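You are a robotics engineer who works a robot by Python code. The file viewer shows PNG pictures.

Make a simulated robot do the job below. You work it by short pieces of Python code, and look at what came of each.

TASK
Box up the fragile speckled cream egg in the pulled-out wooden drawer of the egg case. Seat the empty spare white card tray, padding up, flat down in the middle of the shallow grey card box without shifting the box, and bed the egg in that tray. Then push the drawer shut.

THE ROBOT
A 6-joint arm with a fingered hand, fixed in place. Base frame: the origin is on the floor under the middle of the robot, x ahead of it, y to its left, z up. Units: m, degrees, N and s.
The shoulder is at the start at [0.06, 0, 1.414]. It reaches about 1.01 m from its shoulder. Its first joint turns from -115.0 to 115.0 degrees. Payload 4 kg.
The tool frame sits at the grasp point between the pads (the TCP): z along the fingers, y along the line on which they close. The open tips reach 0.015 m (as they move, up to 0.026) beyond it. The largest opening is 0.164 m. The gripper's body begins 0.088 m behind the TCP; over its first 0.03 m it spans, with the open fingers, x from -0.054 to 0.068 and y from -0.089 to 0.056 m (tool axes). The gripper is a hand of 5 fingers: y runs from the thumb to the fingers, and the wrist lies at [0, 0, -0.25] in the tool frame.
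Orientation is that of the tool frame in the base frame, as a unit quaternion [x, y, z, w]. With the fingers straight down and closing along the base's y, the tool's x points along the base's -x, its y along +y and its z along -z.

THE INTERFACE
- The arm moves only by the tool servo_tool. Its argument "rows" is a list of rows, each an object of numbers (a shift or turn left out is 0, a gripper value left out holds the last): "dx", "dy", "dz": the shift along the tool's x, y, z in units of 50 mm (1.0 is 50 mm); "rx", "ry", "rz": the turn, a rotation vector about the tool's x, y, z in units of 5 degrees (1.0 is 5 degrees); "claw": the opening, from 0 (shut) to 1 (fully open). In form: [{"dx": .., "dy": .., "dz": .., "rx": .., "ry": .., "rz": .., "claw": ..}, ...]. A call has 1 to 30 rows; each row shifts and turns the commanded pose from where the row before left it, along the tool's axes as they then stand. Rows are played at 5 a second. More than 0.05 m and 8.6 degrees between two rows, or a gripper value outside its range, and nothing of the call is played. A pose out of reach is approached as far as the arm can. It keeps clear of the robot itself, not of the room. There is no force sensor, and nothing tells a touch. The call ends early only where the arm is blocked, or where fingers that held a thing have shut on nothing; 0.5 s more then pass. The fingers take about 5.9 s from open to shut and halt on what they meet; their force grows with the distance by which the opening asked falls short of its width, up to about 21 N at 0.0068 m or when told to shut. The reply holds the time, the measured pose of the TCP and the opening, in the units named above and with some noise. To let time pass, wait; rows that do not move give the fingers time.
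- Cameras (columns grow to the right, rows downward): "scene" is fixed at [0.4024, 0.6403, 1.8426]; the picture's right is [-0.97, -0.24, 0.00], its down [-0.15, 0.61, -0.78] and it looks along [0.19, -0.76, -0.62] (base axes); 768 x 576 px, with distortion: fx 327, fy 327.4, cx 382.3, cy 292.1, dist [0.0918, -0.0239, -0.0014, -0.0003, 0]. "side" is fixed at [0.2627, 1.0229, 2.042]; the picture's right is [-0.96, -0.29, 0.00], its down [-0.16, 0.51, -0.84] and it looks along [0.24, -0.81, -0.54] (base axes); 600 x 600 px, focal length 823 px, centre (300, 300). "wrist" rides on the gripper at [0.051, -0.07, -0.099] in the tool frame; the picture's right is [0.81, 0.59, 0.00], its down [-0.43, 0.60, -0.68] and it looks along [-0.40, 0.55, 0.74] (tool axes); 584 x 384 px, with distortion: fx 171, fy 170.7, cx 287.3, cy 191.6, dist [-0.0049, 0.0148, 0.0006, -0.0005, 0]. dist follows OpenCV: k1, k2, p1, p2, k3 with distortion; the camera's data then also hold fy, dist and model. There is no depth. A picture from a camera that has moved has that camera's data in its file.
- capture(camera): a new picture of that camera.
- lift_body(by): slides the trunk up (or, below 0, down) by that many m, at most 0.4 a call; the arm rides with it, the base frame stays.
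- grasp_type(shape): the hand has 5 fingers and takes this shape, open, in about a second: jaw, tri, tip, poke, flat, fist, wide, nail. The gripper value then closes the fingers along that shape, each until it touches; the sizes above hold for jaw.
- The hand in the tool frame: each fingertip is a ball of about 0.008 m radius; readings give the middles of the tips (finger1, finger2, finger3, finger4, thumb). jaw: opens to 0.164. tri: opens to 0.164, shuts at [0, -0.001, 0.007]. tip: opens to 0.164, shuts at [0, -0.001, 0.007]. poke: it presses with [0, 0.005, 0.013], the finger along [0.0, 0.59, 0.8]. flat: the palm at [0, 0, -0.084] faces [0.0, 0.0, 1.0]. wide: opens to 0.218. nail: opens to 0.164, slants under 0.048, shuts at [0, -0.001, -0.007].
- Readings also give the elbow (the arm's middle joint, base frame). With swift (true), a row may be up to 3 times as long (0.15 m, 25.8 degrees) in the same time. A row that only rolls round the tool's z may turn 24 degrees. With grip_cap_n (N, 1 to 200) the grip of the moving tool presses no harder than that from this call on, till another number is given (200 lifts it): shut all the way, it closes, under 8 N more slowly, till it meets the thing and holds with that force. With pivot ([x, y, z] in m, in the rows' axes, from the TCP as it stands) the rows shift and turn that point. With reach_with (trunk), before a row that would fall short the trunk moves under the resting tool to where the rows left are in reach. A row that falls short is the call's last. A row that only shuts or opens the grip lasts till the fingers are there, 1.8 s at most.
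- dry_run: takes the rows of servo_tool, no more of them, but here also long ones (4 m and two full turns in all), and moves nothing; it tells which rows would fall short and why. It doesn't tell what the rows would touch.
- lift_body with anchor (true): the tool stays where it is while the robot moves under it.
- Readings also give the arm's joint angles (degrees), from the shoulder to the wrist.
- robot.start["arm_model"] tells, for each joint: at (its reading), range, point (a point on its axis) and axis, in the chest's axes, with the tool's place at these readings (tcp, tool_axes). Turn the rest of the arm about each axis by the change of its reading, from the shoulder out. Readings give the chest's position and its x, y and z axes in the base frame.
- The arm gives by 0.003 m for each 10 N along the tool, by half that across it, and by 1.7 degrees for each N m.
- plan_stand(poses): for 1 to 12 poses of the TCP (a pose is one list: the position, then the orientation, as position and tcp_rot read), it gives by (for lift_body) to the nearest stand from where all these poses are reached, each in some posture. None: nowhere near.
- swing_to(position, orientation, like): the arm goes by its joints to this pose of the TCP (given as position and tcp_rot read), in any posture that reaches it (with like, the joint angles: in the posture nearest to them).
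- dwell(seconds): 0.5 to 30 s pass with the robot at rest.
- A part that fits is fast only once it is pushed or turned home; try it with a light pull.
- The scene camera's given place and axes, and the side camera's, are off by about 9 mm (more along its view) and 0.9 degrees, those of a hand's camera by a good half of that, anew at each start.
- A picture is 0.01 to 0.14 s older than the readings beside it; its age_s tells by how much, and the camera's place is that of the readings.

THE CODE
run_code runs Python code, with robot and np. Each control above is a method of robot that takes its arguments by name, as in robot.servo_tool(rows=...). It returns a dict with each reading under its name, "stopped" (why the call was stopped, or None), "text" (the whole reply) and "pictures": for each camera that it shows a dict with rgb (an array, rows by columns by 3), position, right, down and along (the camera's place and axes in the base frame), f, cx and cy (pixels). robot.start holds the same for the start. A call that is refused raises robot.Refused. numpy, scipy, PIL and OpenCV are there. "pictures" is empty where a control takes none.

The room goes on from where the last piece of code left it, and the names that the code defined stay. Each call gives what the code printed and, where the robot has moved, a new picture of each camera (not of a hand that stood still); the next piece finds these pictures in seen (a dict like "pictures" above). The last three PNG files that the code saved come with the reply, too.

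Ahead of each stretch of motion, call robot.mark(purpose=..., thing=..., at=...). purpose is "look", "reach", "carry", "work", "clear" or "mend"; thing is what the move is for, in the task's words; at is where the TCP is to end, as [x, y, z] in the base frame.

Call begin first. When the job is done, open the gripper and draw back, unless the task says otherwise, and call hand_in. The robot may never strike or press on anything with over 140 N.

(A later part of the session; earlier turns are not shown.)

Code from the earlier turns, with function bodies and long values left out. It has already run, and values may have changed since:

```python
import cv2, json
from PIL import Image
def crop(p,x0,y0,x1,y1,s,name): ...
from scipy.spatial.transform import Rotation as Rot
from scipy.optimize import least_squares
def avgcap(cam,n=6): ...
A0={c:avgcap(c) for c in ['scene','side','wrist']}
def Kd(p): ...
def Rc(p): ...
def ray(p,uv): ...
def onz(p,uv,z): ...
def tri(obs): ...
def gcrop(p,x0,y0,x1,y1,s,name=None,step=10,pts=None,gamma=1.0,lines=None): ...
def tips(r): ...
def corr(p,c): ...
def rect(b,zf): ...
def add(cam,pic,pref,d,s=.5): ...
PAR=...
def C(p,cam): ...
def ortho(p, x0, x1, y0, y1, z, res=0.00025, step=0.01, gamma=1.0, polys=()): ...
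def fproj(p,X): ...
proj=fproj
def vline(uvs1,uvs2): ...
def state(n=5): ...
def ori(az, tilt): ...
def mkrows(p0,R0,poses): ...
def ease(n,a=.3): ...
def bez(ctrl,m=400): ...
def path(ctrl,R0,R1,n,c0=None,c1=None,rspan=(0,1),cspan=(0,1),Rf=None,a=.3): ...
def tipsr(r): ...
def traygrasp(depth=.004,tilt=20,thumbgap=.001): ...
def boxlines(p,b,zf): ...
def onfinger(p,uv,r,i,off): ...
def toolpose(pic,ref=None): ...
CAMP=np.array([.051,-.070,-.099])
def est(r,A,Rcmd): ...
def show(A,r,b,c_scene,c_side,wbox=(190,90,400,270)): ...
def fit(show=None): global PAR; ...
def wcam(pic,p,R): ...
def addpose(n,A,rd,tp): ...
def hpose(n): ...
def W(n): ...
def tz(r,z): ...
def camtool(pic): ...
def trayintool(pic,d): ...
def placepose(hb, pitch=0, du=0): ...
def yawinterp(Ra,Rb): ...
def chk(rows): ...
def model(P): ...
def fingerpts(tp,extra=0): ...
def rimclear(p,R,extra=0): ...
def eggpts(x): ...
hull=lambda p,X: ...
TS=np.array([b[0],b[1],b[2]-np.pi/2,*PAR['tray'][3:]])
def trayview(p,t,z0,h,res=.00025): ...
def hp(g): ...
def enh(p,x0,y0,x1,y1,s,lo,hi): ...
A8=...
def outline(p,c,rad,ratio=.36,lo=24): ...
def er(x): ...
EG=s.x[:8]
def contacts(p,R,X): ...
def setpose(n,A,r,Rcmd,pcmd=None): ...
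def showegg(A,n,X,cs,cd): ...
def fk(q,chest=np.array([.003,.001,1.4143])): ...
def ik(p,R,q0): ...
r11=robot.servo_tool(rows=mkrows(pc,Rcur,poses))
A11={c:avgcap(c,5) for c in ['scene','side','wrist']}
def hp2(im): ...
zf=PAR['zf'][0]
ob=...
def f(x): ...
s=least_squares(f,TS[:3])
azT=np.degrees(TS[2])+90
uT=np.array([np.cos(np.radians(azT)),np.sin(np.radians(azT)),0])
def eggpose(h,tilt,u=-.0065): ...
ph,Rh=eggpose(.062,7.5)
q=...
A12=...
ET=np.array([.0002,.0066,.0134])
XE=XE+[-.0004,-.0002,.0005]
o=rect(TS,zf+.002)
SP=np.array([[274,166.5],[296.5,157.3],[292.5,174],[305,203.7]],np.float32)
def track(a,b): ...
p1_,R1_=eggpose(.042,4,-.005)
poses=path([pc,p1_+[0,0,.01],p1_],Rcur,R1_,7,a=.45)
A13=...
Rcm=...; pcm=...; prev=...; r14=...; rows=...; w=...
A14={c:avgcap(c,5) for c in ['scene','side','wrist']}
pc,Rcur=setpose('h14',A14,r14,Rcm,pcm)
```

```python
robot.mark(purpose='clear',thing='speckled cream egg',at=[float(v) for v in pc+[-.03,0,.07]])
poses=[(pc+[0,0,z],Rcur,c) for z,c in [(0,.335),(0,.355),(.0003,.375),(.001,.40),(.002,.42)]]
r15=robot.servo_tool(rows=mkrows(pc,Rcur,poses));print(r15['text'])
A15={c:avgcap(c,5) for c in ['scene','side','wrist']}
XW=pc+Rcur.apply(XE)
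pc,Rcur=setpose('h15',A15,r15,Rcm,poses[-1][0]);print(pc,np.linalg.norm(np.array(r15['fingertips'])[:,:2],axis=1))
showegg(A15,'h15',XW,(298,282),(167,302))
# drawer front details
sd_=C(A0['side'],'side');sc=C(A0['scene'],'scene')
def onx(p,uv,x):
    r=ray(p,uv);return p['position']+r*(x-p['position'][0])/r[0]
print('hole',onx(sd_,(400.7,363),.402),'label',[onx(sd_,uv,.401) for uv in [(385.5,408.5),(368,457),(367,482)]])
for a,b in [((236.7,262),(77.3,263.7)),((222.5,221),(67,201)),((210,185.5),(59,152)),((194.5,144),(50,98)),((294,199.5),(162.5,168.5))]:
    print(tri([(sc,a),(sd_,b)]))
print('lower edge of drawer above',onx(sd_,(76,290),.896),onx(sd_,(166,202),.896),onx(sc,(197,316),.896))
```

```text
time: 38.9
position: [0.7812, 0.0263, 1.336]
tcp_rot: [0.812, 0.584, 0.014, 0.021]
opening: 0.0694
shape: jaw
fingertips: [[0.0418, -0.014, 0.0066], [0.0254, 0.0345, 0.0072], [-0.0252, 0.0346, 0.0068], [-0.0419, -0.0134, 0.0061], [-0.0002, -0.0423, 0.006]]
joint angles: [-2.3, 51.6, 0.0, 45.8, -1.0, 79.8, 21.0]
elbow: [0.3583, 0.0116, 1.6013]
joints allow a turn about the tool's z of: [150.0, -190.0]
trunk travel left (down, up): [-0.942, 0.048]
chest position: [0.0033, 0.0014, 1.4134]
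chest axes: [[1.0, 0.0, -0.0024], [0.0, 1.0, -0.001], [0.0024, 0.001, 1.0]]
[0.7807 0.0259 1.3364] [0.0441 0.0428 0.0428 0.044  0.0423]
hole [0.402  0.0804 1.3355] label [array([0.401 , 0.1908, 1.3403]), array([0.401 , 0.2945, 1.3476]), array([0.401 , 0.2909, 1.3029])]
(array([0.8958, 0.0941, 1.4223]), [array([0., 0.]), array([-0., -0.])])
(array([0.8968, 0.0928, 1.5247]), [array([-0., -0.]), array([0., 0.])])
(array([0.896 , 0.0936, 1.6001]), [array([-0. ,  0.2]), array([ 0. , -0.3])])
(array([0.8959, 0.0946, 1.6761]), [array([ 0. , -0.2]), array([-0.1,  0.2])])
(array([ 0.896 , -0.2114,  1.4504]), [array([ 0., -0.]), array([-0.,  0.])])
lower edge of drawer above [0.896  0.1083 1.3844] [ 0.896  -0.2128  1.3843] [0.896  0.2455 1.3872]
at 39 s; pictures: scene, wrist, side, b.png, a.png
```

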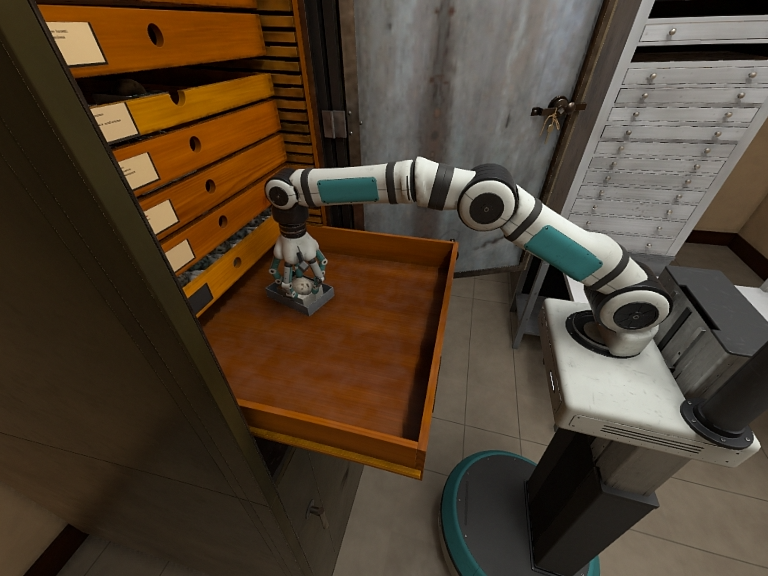

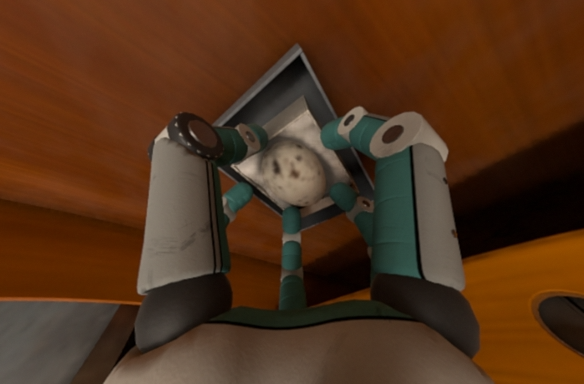

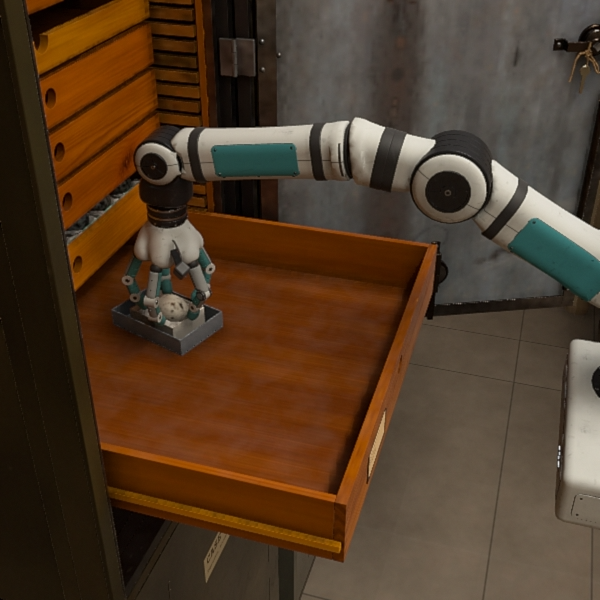

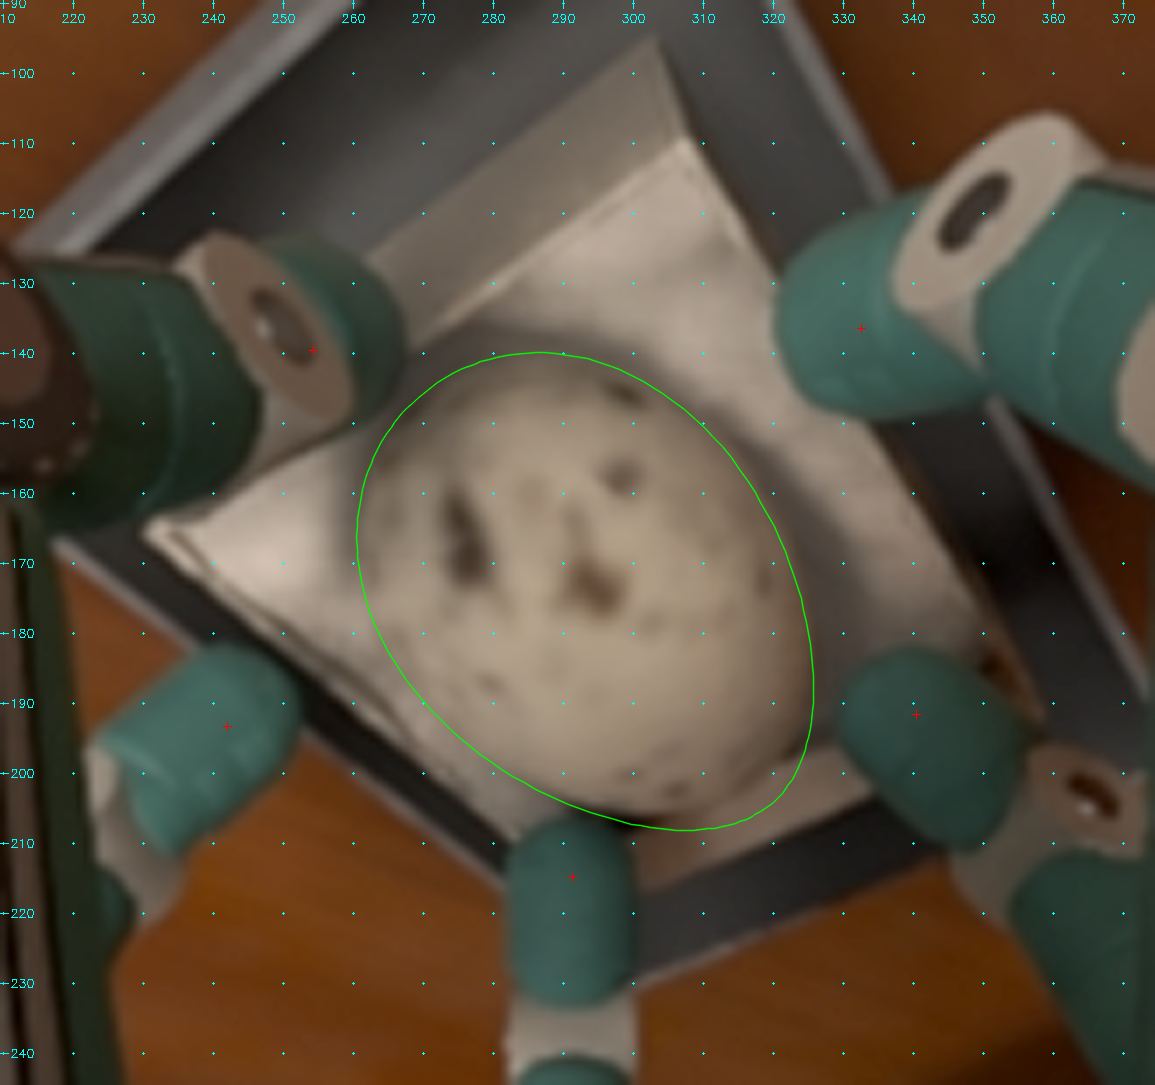

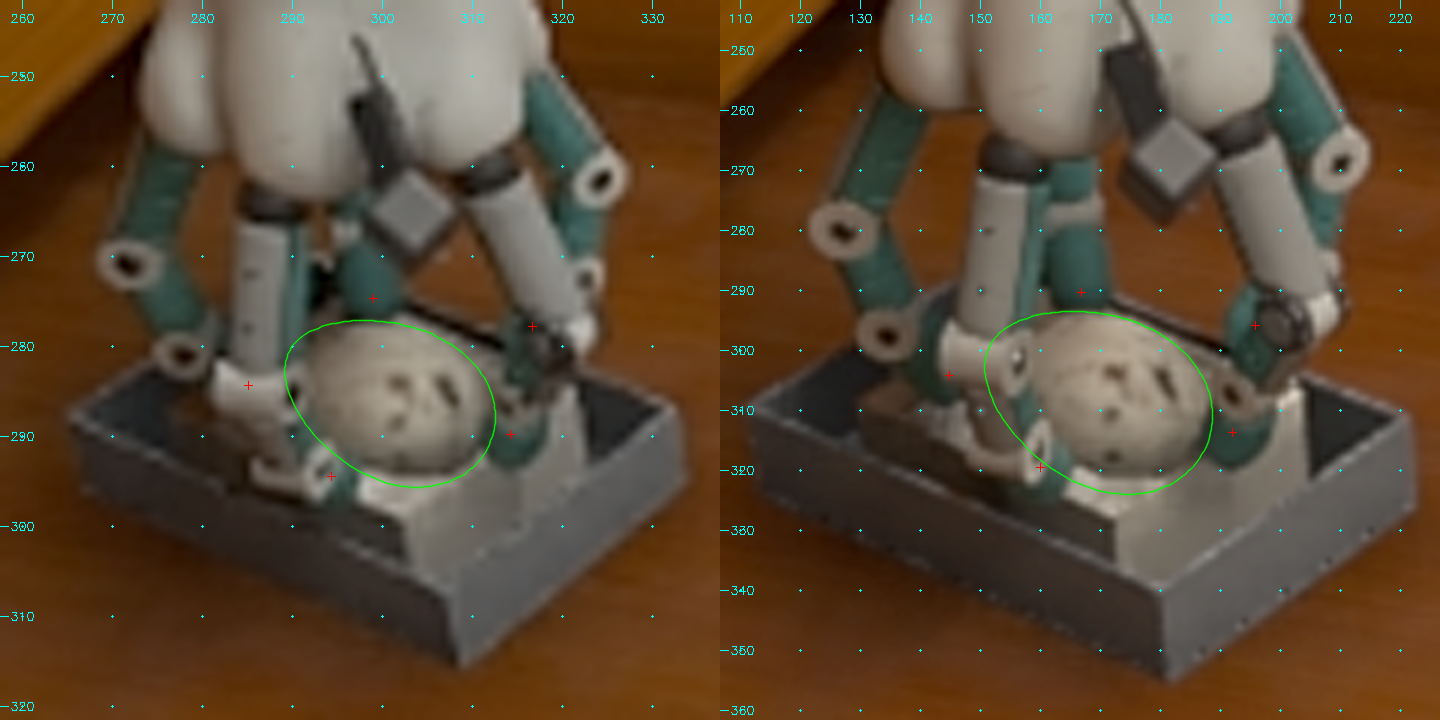

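```python
def pushori(d):
    d=np.array(d,float);d/=np.linalg.norm(d);y=np.array([1.,0,0])-d[0]*d;y/=np.linalg.norm(y)
    return Rot.from_matrix(np.array([np.cross(y,d),y,d]).T)
Rpu=pushori([.65,-.53,-.545]);pp0=np.array([.362,.138,1.322])
ctrl=[pc,pc+[-.003,0,.05],pc+[-.01,0,.10],[.6,.08,1.44],[.36,.138,1.45],[.345,.14,1.47],[.35,.14,1.40],pp0]
poses=path(ctrl,Rcur,Rpu,22,.42,.08,rspan=(0,.7),cspan=(.15,.85),a=.25)
q=r15['joint angles']
for P_,R_,c in poses:
    q,e=ik(P_,R_,q);r=(c*.164+.016)/2
    pts=P_+R_.apply(np.vstack([tz(r,.006),tz(r+.017,-.008),tz(min(r+.036,.07),-.04),[CAMP*[1.15,1.15,1]]]))
    dd=np.hypot(np.maximum(np.abs(pts[:,0]-.409)-.007,0),np.maximum(pts[:,2]-1.372,0)).min()-.01
    print(P_,round(c,2),q,e,'clear of front wall',round(dd,3))
for x in np.arange(.4,.9,.08):
    q,e=ik(np.array([x,.138,1.322]),Rpu,q);print(round(x,2),q,e)
rows=mkrows(pc,Rcur,poses);chk(rows)
print('platform',tri([(sc,(545,299)),(sd_,(573,340))]),onz(sc,(570,412),1.32))
```

```text
[0.7805 0.0259 1.3395] 0.42 [-2.5 51.9 -0.  45.5 -1.4 79.9 21. ] 0.0 clear of front wall 0.286
[0.7796 0.026  1.349 ] 0.42 [-2.9 50.7 -0.  46.3 -2.6 79.7 20.8] 0.0 clear of front wall 0.285
[0.7758 0.0268 1.3642] 0.42 [-3.6 48.3 -0.  48.5 -4.5 78.9 20.6] 0.0 clear of front wall 0.281
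[0.7638 0.0299 1.3824] 0.42 [-4.9 43.5  0.  54.2 -7.4 76.5 20.8] 0.0 clear of front wall 0.269
[0.7412 0.0361 1.3984] 0.42 [ -6.9  36.6  -0.   63.7 -11.2  72.4  21.8] 0.0 clear of front wall 0.247
[0.71   0.0447 1.411 ] 0.4 [ -9.6  28.8   0.   74.8 -16.4  67.6  24.1] 0.0 clear of front wall 0.217
[0.6775 0.0537 1.4197] 0.37 [-12.7  21.8  -0.   84.8 -22.1  63.7  27.3] 0.0 clear of front wall 0.185
[0.6446 0.0627 1.4262] 0.34 [-16.2  15.5  -0.   93.8 -28.2  61.   31.5] 0.0 clear of front wall 0.151
[0.6113 0.0718 1.4313] 0.31 [-20.1   9.7  -0.  102.  -34.6  59.4  36.3] 0.0 clear of front wall 0.117
[0.578  0.0807 1.4353] 0.28 [-24.5   4.5   0.  109.5 -41.1  59.1  41.5] 0.0 clear of front wall 0.088
[0.5445 0.0897 1.4383] 0.25 [-29.4  -0.3  -0.  116.4 -47.3  60.1  46.8] 0.0 clear of front wall 0.067
[0.5109 0.0986 1.4405] 0.22 [-34.9  -4.5   0.  122.7 -52.8  62.4  51.9] 0.0 clear of front wall 0.058
[0.4773 0.1074 1.4415] 0.19 [-41.   -8.   -0.  128.4 -57.4  65.9  56.8] 0.0 clear of front wall 0.046
[0.4436 0.1161 1.441 ] 0.16 [-47.9 -10.8   0.  133.6 -61.   70.4  61.3] 0.0 clear of front wall 0.035
[0.4101 0.1247 1.4376] 0.13 [-54.  -12.8   0.  136.8 -60.2  74.6  64.5] 0.0 clear of front wall 0.031
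[0.3781 0.1328 1.4272] 0.1 [-59.8 -13.6   0.  139.2 -57.9  77.8  68.4] 0.0 clear of front wall 0.035
[0.358  0.138  1.4005] 0.08 [-63.6 -11.5  -0.  141.8 -56.7  77.8  74.1] 0.0 clear of front wall 0.03
[0.3561 0.1388 1.3722] 0.08 [-64.   -7.9   0.  143.4 -57.6  75.2  78.8] 0.0 clear of front wall 0.022
[0.3581 0.1386 1.3502] 0.08 [-63.6  -4.6   0.  144.3 -58.8  72.8  82.4] 0.0 clear of front wall 0.02
[0.3601 0.1383 1.3345] 0.08 [-63.2  -2.    0.  144.7 -59.9  71.1  85. ] 0.0 clear of front wall 0.018
[0.3615 0.1381 1.3251] 0.08 [-63.   -0.4   0.  144.9 -60.6  70.1  86.6] 0.0 clear of front wall 0.016
[0.362 0.138 1.322] 0.08 [-62.9   0.1  -0.  145.  -60.9  69.7  87.1] 0.0 clear of front wall 0.016
0.4 [-56.9   2.8  -0.  141.8 -65.   66.8  85. ] 0.0
0.48 [-46.5   9.4  -0.  133.3 -71.5  61.8  80.5] 0.0
0.56 [-38.8  16.9  -0.  122.8 -75.   58.1  75.5] 0.0
0.64 [-33.   24.9  -0.  110.4 -75.9  55.4  69.3] 0.0
0.72 [-28.5  33.8  -0.   95.9 -74.4  53.7  61.6] 0.0
0.8 [-25.1  44.1   0.   78.2 -70.6  53.2  51.8] 0.0
0.88 [-22.4  57.7   0.   53.9 -64.   55.1  38.4] 0.0
max step 34.79297214200898 mm 5.574093004095305 deg
every row is in reach
fingertips at the last pose, as now bent (base frame): [[0.356, 0.159, 1.285], [0.393, 0.168, 1.319], [0.393, 0.133, 1.353], [0.357, 0.1, 1.343], [0.334, 0.117, 1.301]]
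platform (array([ 0.1644, -0.1048,  1.2993]), [array([ 0.2, -0.3]), array([-0.2,  0.4])]) [0.1726 0.2401 1.32  ]
at 39 s; pictures: scene, wrist, side
```

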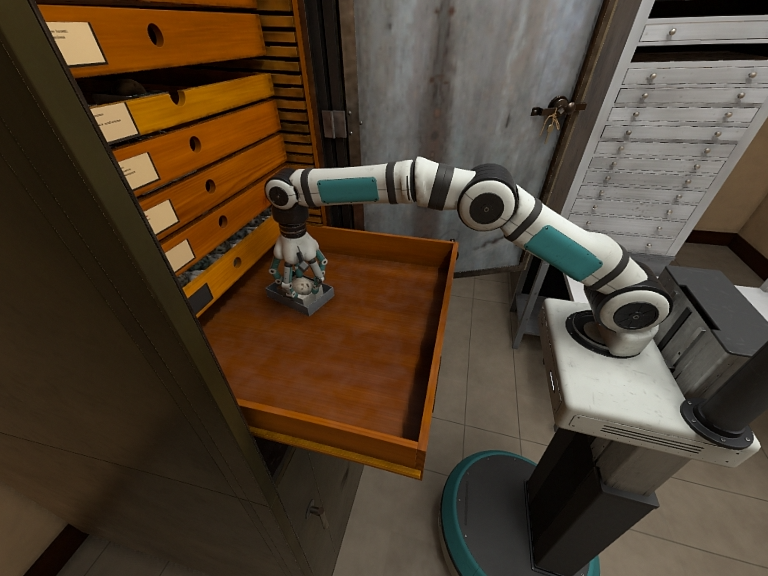

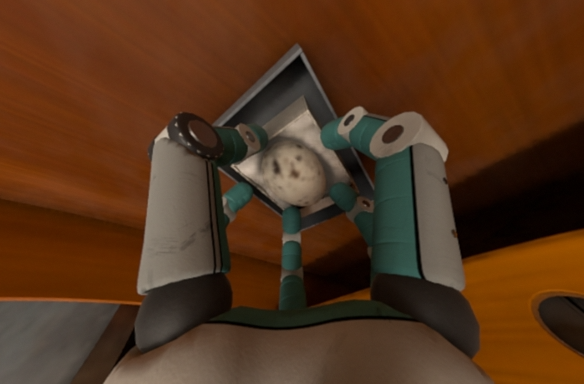

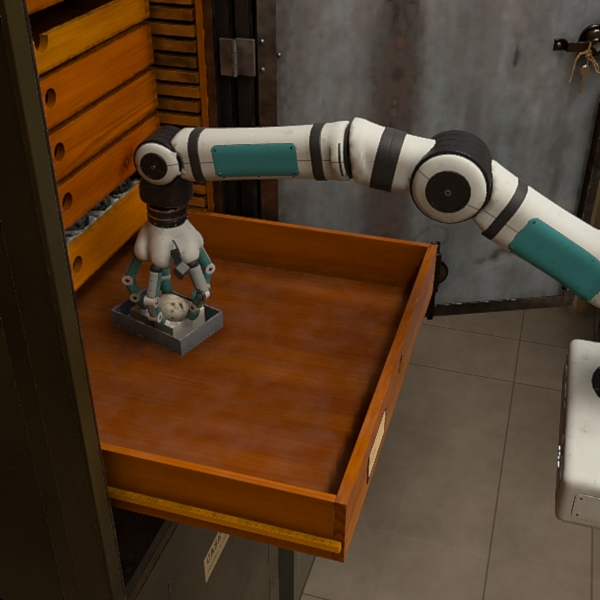

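```python
pp0=np.array([.364,.148,1.325])
ctrl=[pc,pc+[-.003,0,.05],pc+[-.01,0,.10],[.6,.085,1.44],[.36,.148,1.45],[.345,.15,1.47],[.35,.15,1.40],pp0]
poses=path(ctrl,Rcur,Rpu,22,.42,.08,rspan=(0,.7),cspan=(.15,.85),a=.25)
rows=mkrows(pc,Rcur,poses)
if chk(rows):
    robot.mark(purpose='reach',thing='wooden drawer',at=[float(v) for v in pp0])
    r16=robot.servo_tool(rows=rows,grip_cap_n=200);print(r16['text'])
    A16={c:avgcap(c,5) for c in ['scene','side','wrist']}
    pc,Rcur=setpose('h16',A16,r16,Rpu);print(pc,tips(r16))
    pts=np.array([rect(PAR['box'],zf)[k] for k in 'ABCD']+[rect(TS,zf+.002)[k] for k in 'ABCD'])
    Image.fromarray(np.hstack([gcrop(A16['scene'],255,255,345,325,9,gamma=.8,pts=proj(sc,pts)),gcrop(A16['side'],100,270,235,360,7,gamma=.8,pts=proj(sd_,pts))])).save('a.png')
```

```text
max step 34.7699699875174 mm 5.574093004095305 deg
every row is in reach
fingertips at the last pose, as now bent (base frame): [[0.358, 0.169, 1.288], [0.395, 0.178, 1.321], [0.395, 0.142, 1.356], [0.359, 0.11, 1.346], [0.337, 0.127, 1.304]]
time: 44.4
position: [0.3651, 0.1488, 1.3272]
tcp_rot: [0.522, 0.708, -0.023, 0.475]
opening: 0.0131
shape: jaw
fingertips: [[0.0137, -0.0036, 0.0057], [0.0084, 0.0122, 0.0064], [-0.0078, 0.0118, 0.0062], [-0.0133, -0.0039, 0.0062], [0.0, -0.0139, 0.007]]
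joint angles: [-62.9, 0.4, 0.0, 143.1, -60.2, 70.4, 85.4]
elbow: [0.0794, 0.0383, 1.7672]
joints allow a turn about the tool's z of: [80.0, -250.0]
trunk travel left (down, up): [-0.942, 0.048]
chest position: [0.0013, 0.0016, 1.4139]
chest axes: [[1.0, 0.0, -0.0002], [0.0, 1.0, -0.0016], [0.0002, 0.0016, 1.0]]
[0.3654 0.1486 1.3276] [[0.366  0.154  1.3129]
 [0.3785 0.157  1.3235]
 [0.3781 0.1453 1.3347]
 [0.3662 0.1342 1.3313]
 [0.3591 0.1388 1.3169]]
at 44 s; pictures: scene, wrist, side, a.png
```

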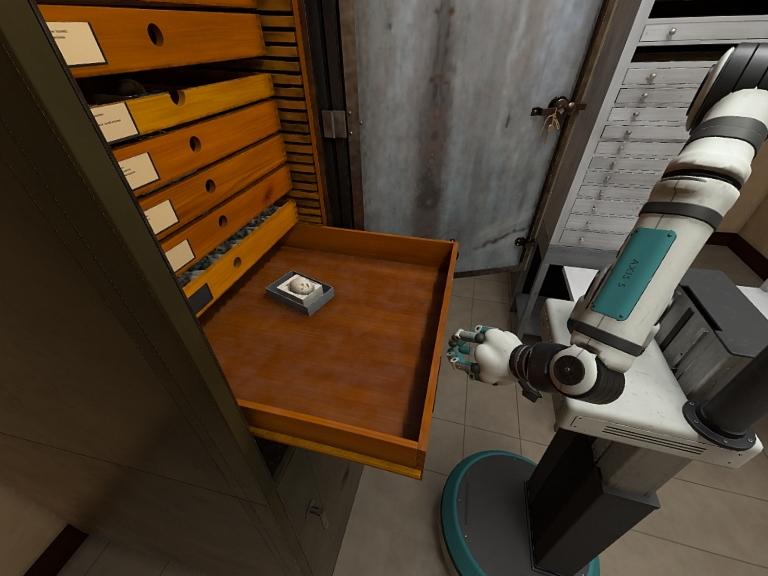

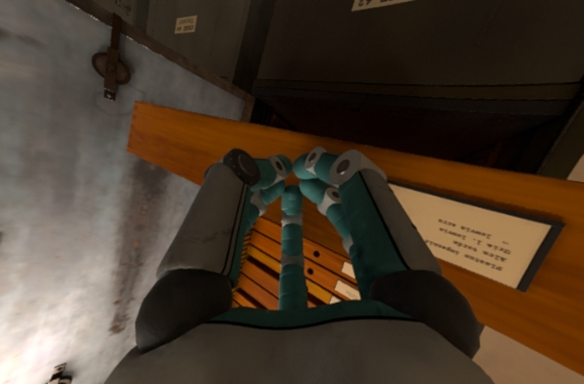

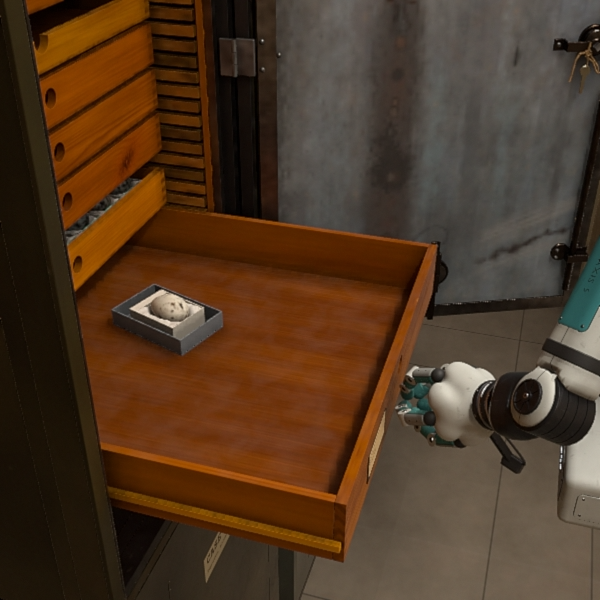

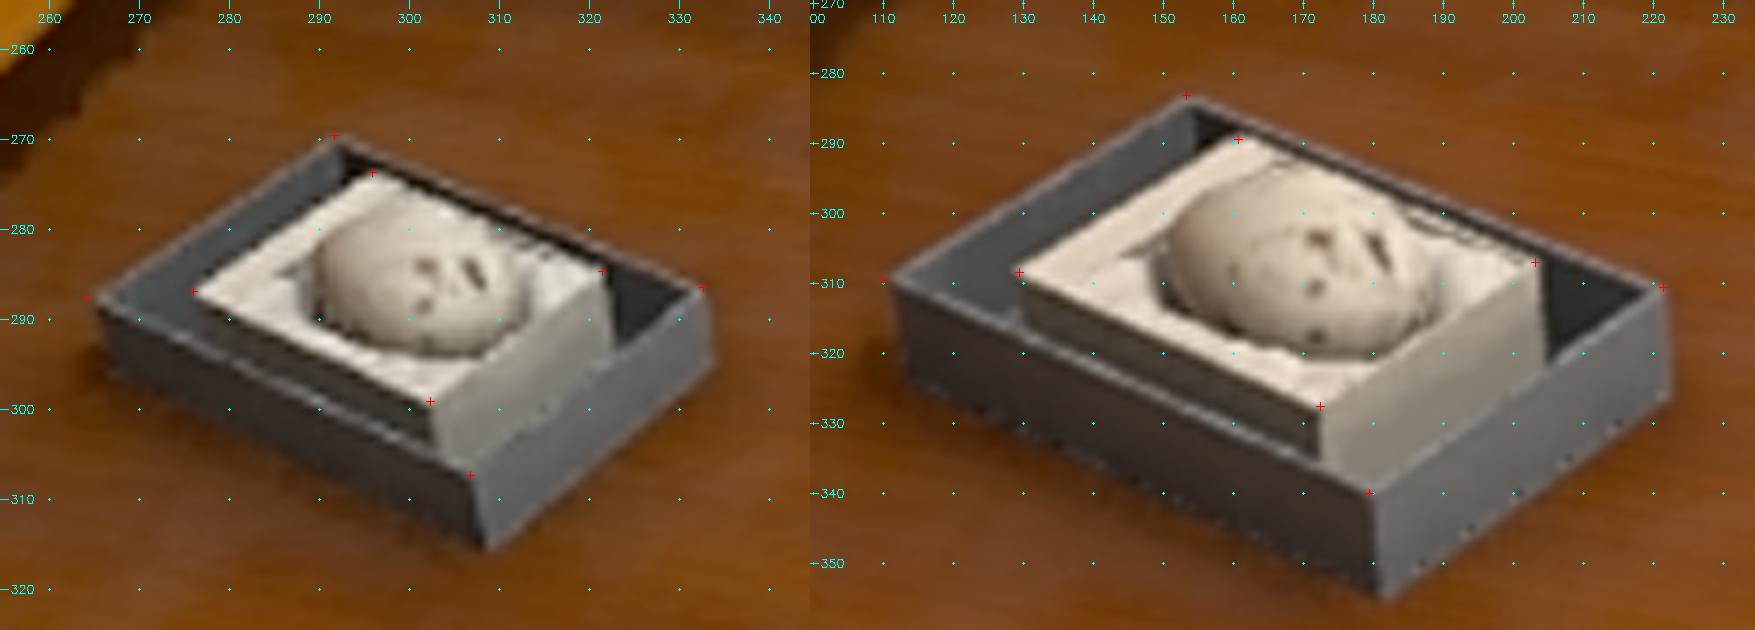

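```python
st=np.array([3,4,4,4,6,9,12,15,18,21]+[24.5]*12+[22,19,16,13,10,8,5,2.5])/1000
print(len(st),pc[0]+st.sum())
poses=[(np.array([pc[0]+s,pc[1],pc[2]]),Rcur,None) for s in np.cumsum(st)]
rows=mkrows(pc,Rcur,poses)
if chk(rows):
    robot.mark(purpose='work',thing='wooden drawer',at=[.875,float(pc[1]),float(pc[2])])
    r17=robot.servo_tool(rows=rows);print(r17['text'])
    A17={c:avgcap(c,5) for c in ['scene','side','wrist']}
    pc,Rcur=setpose('h17',A17,r17,Rpu);print(pc,tips(r17))
    def front(x): 
        return np.array([[x,-.2186,1.28],[x,-.2186,1.3716],[x,.2,1.3716]])
    def showfront(A):
        Image.fromarray(np.hstack([gcrop(A['scene'],230,180,330,290,8,gamma=.6,lines=[proj(sc,front(.896))]),gcrop(A['side'],100,160,200,270,8,gamma=.6,lines=[proj(sd_,front(.896))])])).save('a.png')
    showfront(A17)
```

```text
30 0.8509133019943439
max step 24.500000000000057 mm 0.0 deg
every row is in reach
fingertips at the last pose, as now bent (base frame): [[0.851, 0.153, 1.311], [0.863, 0.156, 1.322], [0.863, 0.144, 1.334], [0.851, 0.133, 1.33], [0.844, 0.138, 1.316]]
time: 50.9
position: [0.8491, 0.1487, 1.3263]
tcp_rot: [0.522, 0.708, -0.023, 0.475]
opening: 0.013
shape: jaw
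fingertips: [[0.0146, -0.0033, 0.0066], [0.0077, 0.0124, 0.0066], [-0.0086, 0.0121, 0.007], [-0.0141, -0.0043, 0.0053], [-0.0007, -0.0152, 0.0074]]
joint angles: [-24.0, 52.0, 0.0, 63.0, -65.8, 55.0, 42.9]
elbow: [0.336, 0.1223, 1.6015]
joints allow a turn about the tool's z of: [130.0, -210.0]
trunk travel left (down, up): [-0.942, 0.048]
chest position: [0.0029, 0.0014, 1.4141]
chest axes: [[1.0, -0.0001, -0.0011], [0.0, 1.0, -0.0018], [0.0011, 0.0018, 1.0]]
[0.8498 0.1483 1.3268] [[0.8508 0.1542 1.311 ]
 [0.8628 0.1564 1.3231]
 [0.8629 0.1443 1.3341]
 [0.8493 0.1338 1.3312]
 [0.8423 0.1374 1.3157]]
at 51 s; pictures: scene, wrist, side, a.png
```

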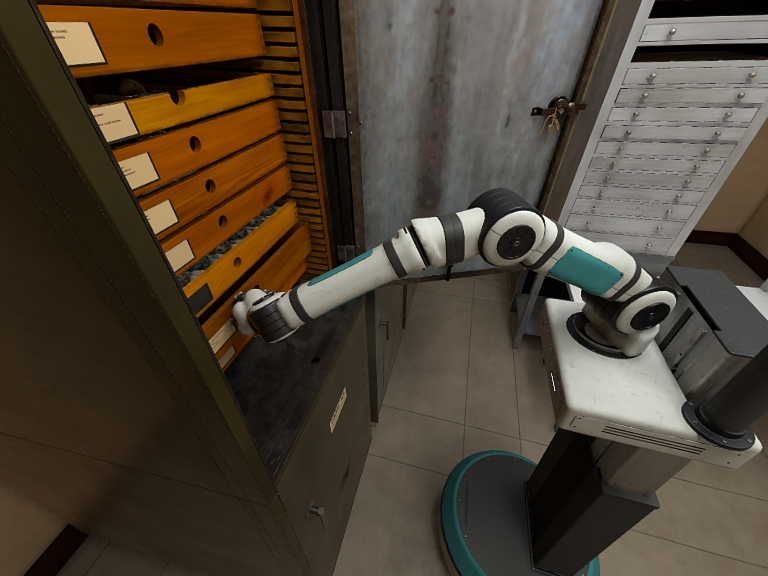

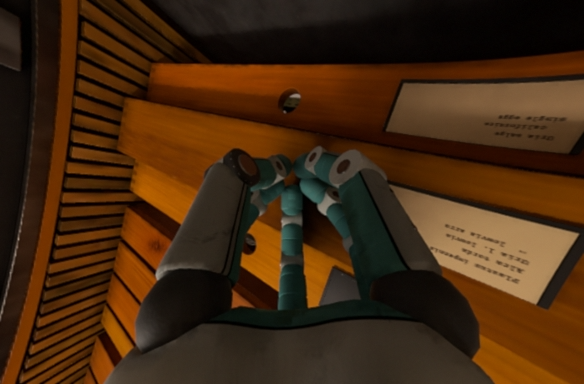

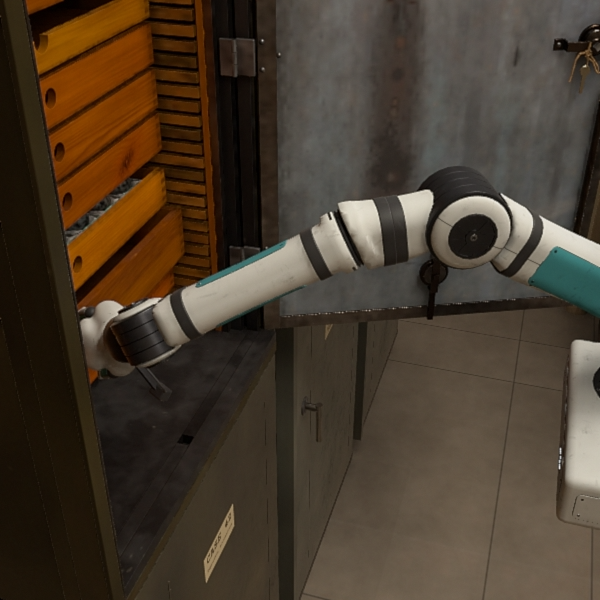

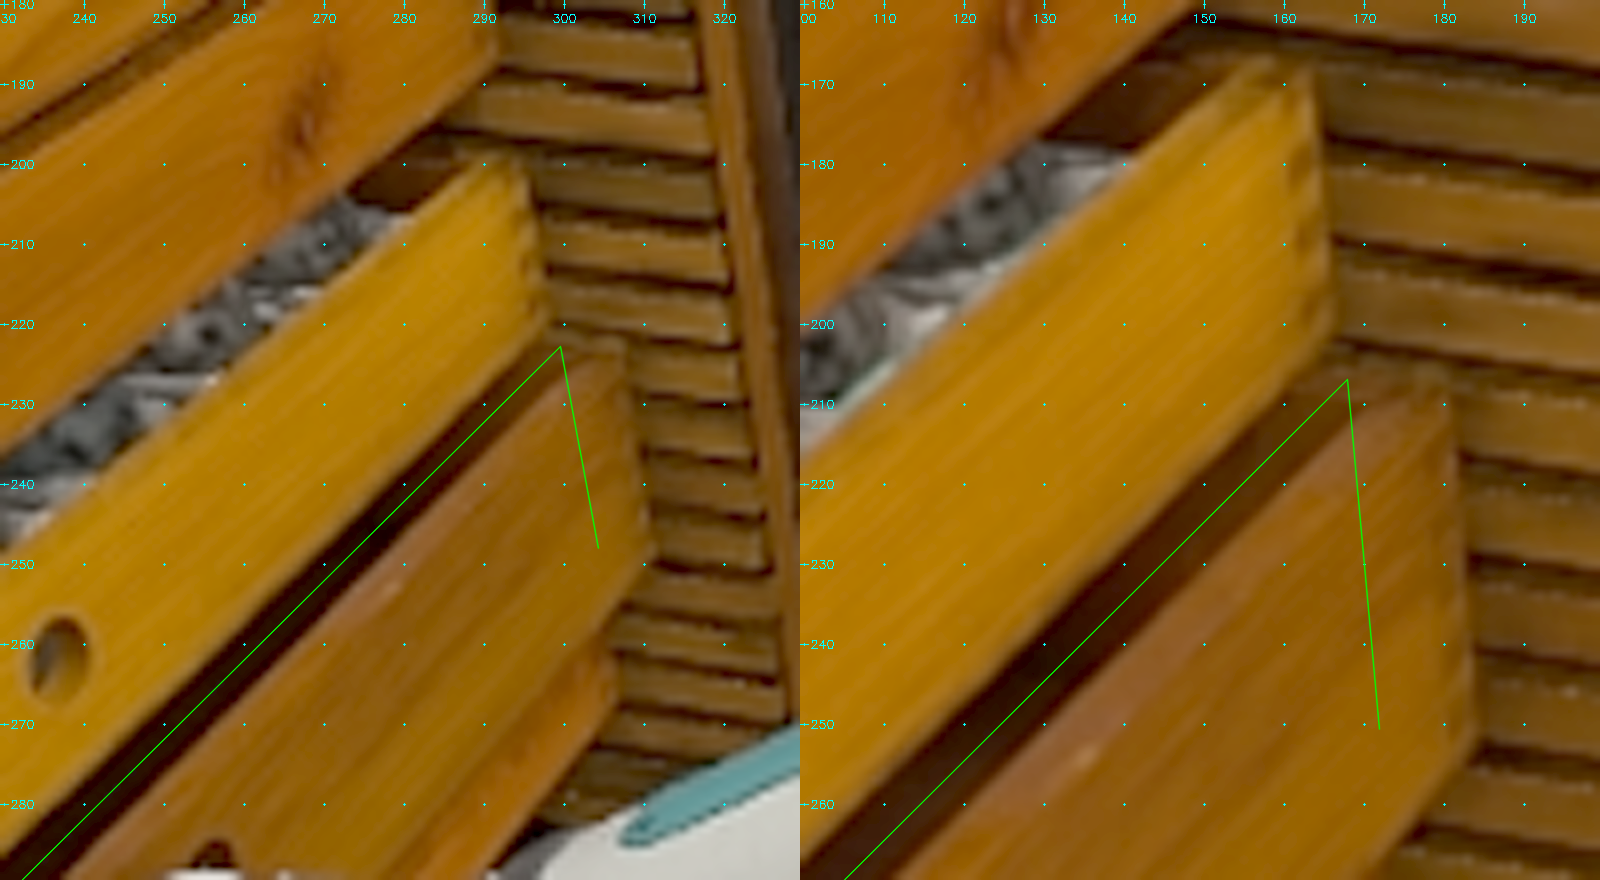

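```python
def ony(p,uv,y):
    r=ray(p,uv);return p['position']+r*(y-p['position'][1])/r[1]
a=[ony(sd_,(184,252.5),-.2186),ony(sc,(311.3,249),-.2186)];b=[ony(sd_,(166.3,201),-.2186),ony(sc,(298,219.5),-.2186),ony(sc,(306.7,268),-.2186)]
print(a,b);rem=np.mean([v[0] for v in b])-np.mean([v[0] for v in a]);print('remaining',rem)
rem=float(np.clip(rem,.018,.027))+.0025
w=np.array([2,4,4.5,4,3.5,2.5,2,1.5,1,1]);poses=[(pc+[s,0,0],Rcur,None) for s in np.cumsum(w)/w.sum()*rem]
r18=robot.servo_tool(rows=mkrows(pc,Rcur,poses));print(r18['text'],poses[-1][0])
A18={c:avgcap(c,5) for c in ['scene','side','wrist']}
pc,Rcur=setpose('h18',A18,r18,Rpu);print(pc,tips(r18));showfront(A18)
Image.fromarray(np.vstack([gcrop(A['wrist'],100,50,584,320,2,step=40,gamma=.7) for A in [A17,A18]])).save('b.png')
```

```text
[array([ 0.8713, -0.2186,  1.2802]), array([ 0.8707, -0.2186,  1.2804])] [array([ 0.8982, -0.2186,  1.3834]), array([ 0.8995, -0.2186,  1.3824]), array([ 0.9005, -0.2186,  1.1992])]
remaining 0.028376864616906583
time: 53.1
position: [0.8787, 0.1489, 1.3268]
tcp_rot: [0.521, 0.708, -0.024, 0.476]
opening: 0.0126
shape: jaw
fingertips: [[0.0146, -0.0033, 0.0066], [0.0093, 0.0113, 0.0065], [-0.0088, 0.0105, 0.0074], [-0.0141, -0.0043, 0.0053], [-0.0007, -0.0152, 0.0074]]
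joint angles: [-23.0, 57.6, 0.0, 53.0, -63.2, 56.0, 37.5]
elbow: [0.3513, 0.1249, 1.5696]
joints allow a turn about the tool's z of: [130.0, -210.0]
trunk travel left (down, up): [-0.942, 0.048]
chest position: [0.0028, 0.0016, 1.4141]
chest axes: [[1.0, 0.0, -0.0011], [0.0, 1.0, -0.002], [0.0011, 0.002, 1.0]] [0.8793 0.1483 1.3268]
[0.8787 0.1487 1.3268] [[0.8804 0.1543 1.3115]
 [0.8915 0.1573 1.322 ]
 [0.8915 0.1435 1.3338]
 [0.8789 0.134  1.3318]
 [0.8719 0.1375 1.3162]]
at 53 s; pictures: scene, wrist, side, a.png, b.png
```

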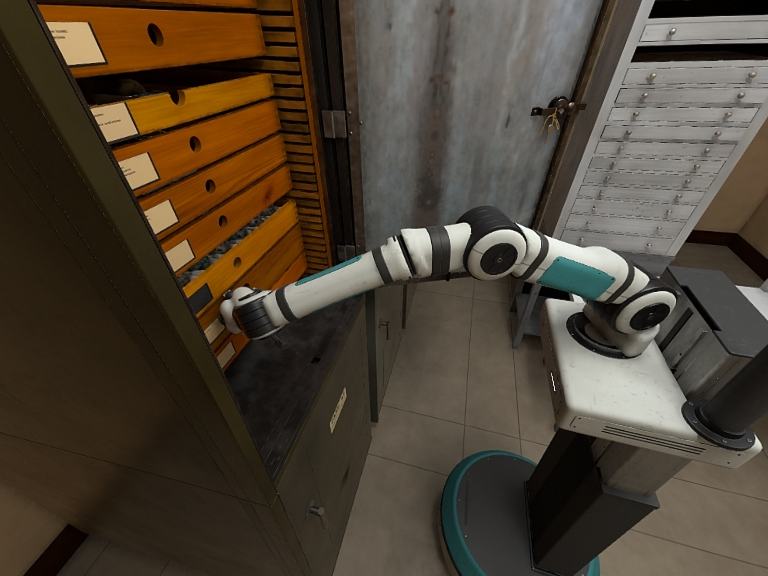

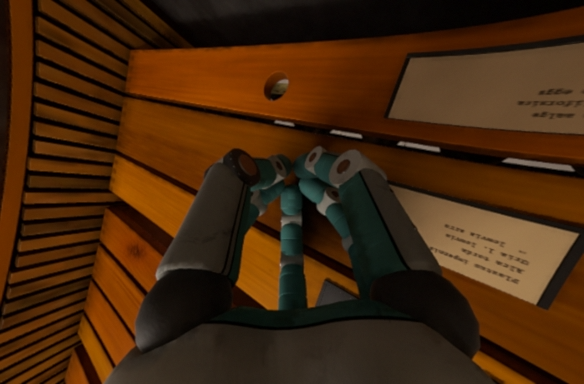

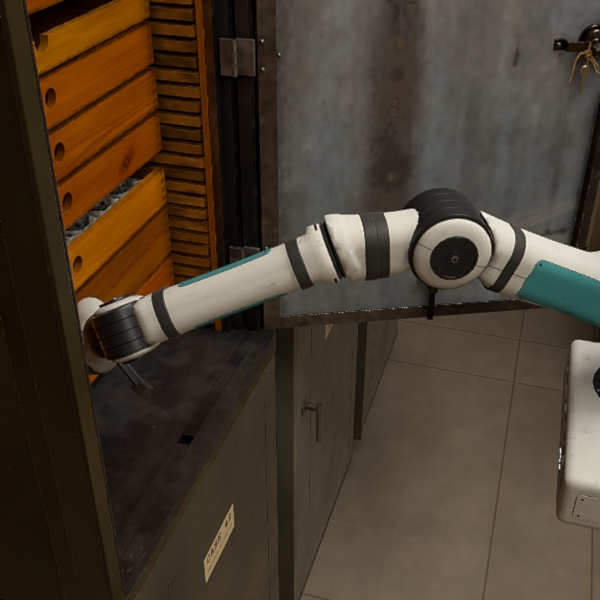

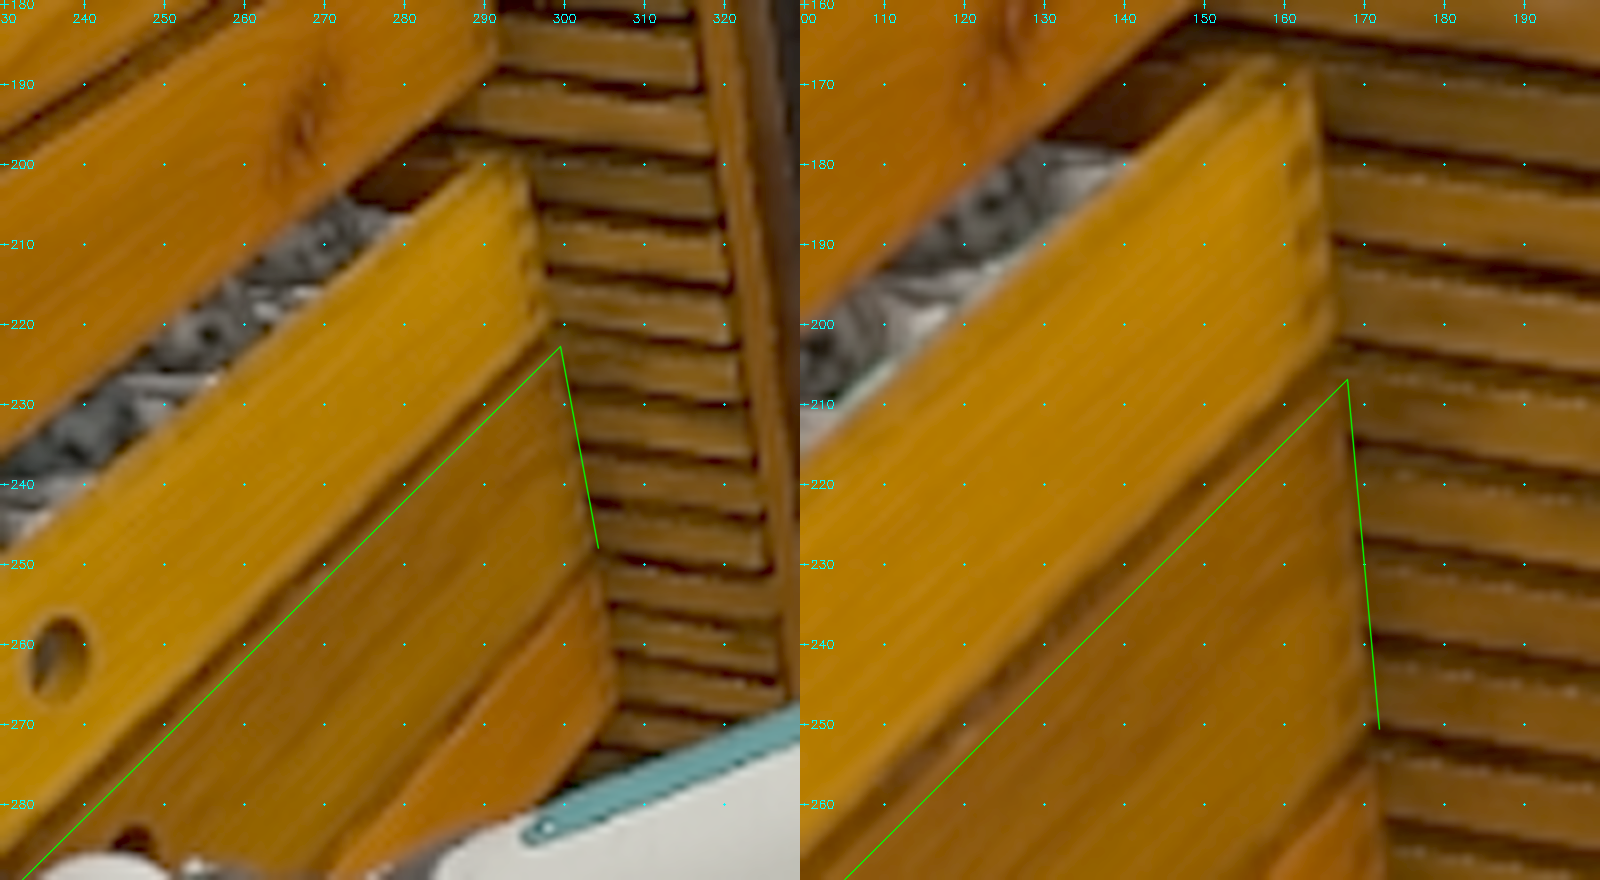

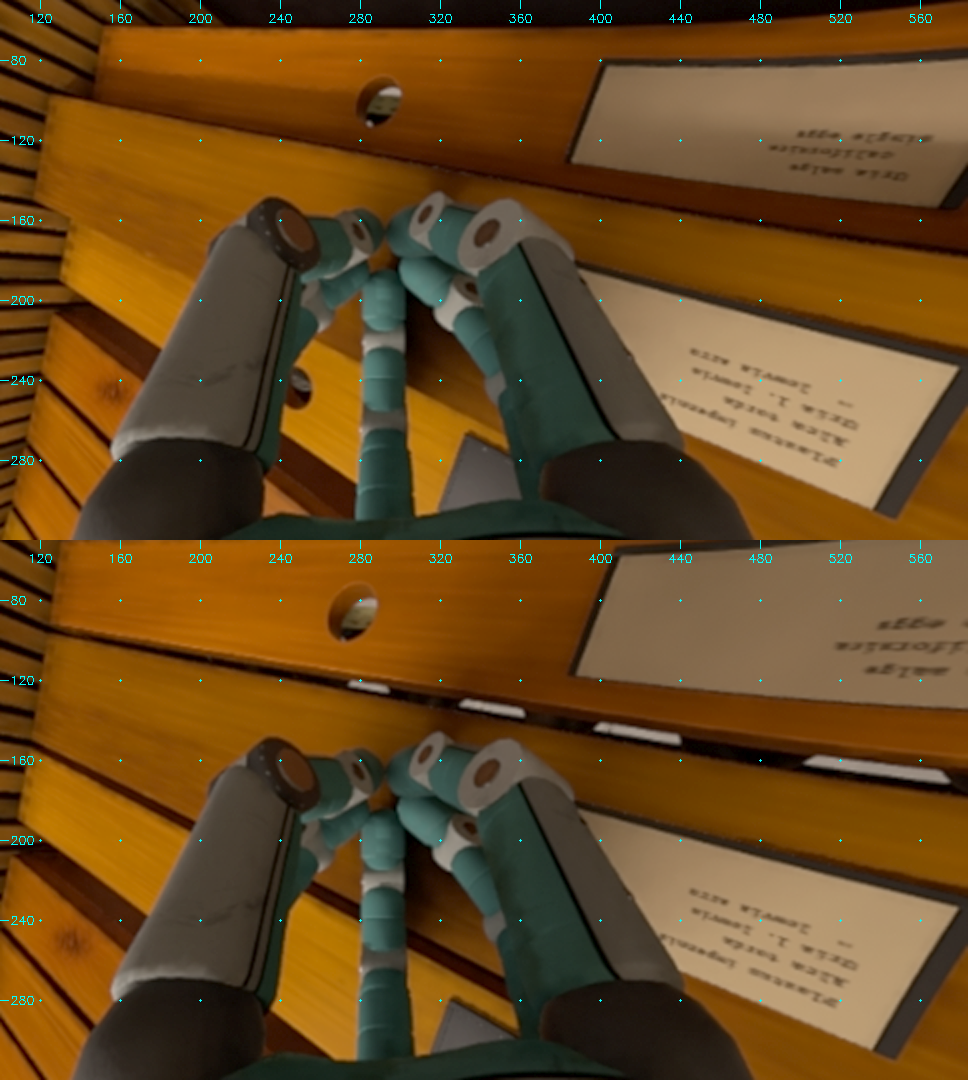

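```python
pend=np.array([.57,.13,1.37])
poses=path([pc,pc+[-.1,0,0],pend],Rcur,Rcur,16)
poses=[(p,R,.08+(.58-.08)*max(0,i)/15) for i,(p,R,_) in enumerate(poses)]
rows=mkrows(pc,Rcur,poses)
if chk(rows):
    robot.mark(purpose='clear',thing='wooden drawer',at=[float(v) for v in pend])
    r19=robot.servo_tool(rows=rows);print(r19['text'])
    A19={c:avgcap(c,5) for c in ['scene','side']};showfront(A19)
```

```text
max step 27.904690301649488 mm 3.1805546814635168e-15 deg
every row is in reach
fingertips at the last pose, as now bent (base frame): [[0.572, 0.134, 1.355], [0.584, 0.137, 1.365], [0.584, 0.125, 1.378], [0.571, 0.115, 1.375], [0.564, 0.119, 1.359]]
time: 57.4
position: [0.5707, 0.1294, 1.3704]
tcp_rot: [0.522, 0.708, -0.025, 0.475]
opening: 0.094
shape: jaw
fingertips: [[0.053, -0.0163, 0.0059], [0.0321, 0.0446, 0.0062], [-0.0326, 0.0439, 0.0072], [-0.0526, -0.017, 0.0067], [0.0, -0.0552, 0.0074]]
joint angles: [-36.8, 11.5, 0.0, 120.9, -71.7, 58.8, 66.7]
elbow: [0.1471, 0.0654, 1.7526]
joints allow a turn about the tool's z of: [100.0, -240.0]
trunk travel left (down, up): [-0.942, 0.048]
chest position: [0.0025, 0.0011, 1.4141]
chest axes: [[1.0, 0.0, -0.0009], [0.0, 1.0, -0.0016], [0.0009, 0.0016, 1.0]]
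at 57 s; pictures: scene, wrist, side, a.png
```

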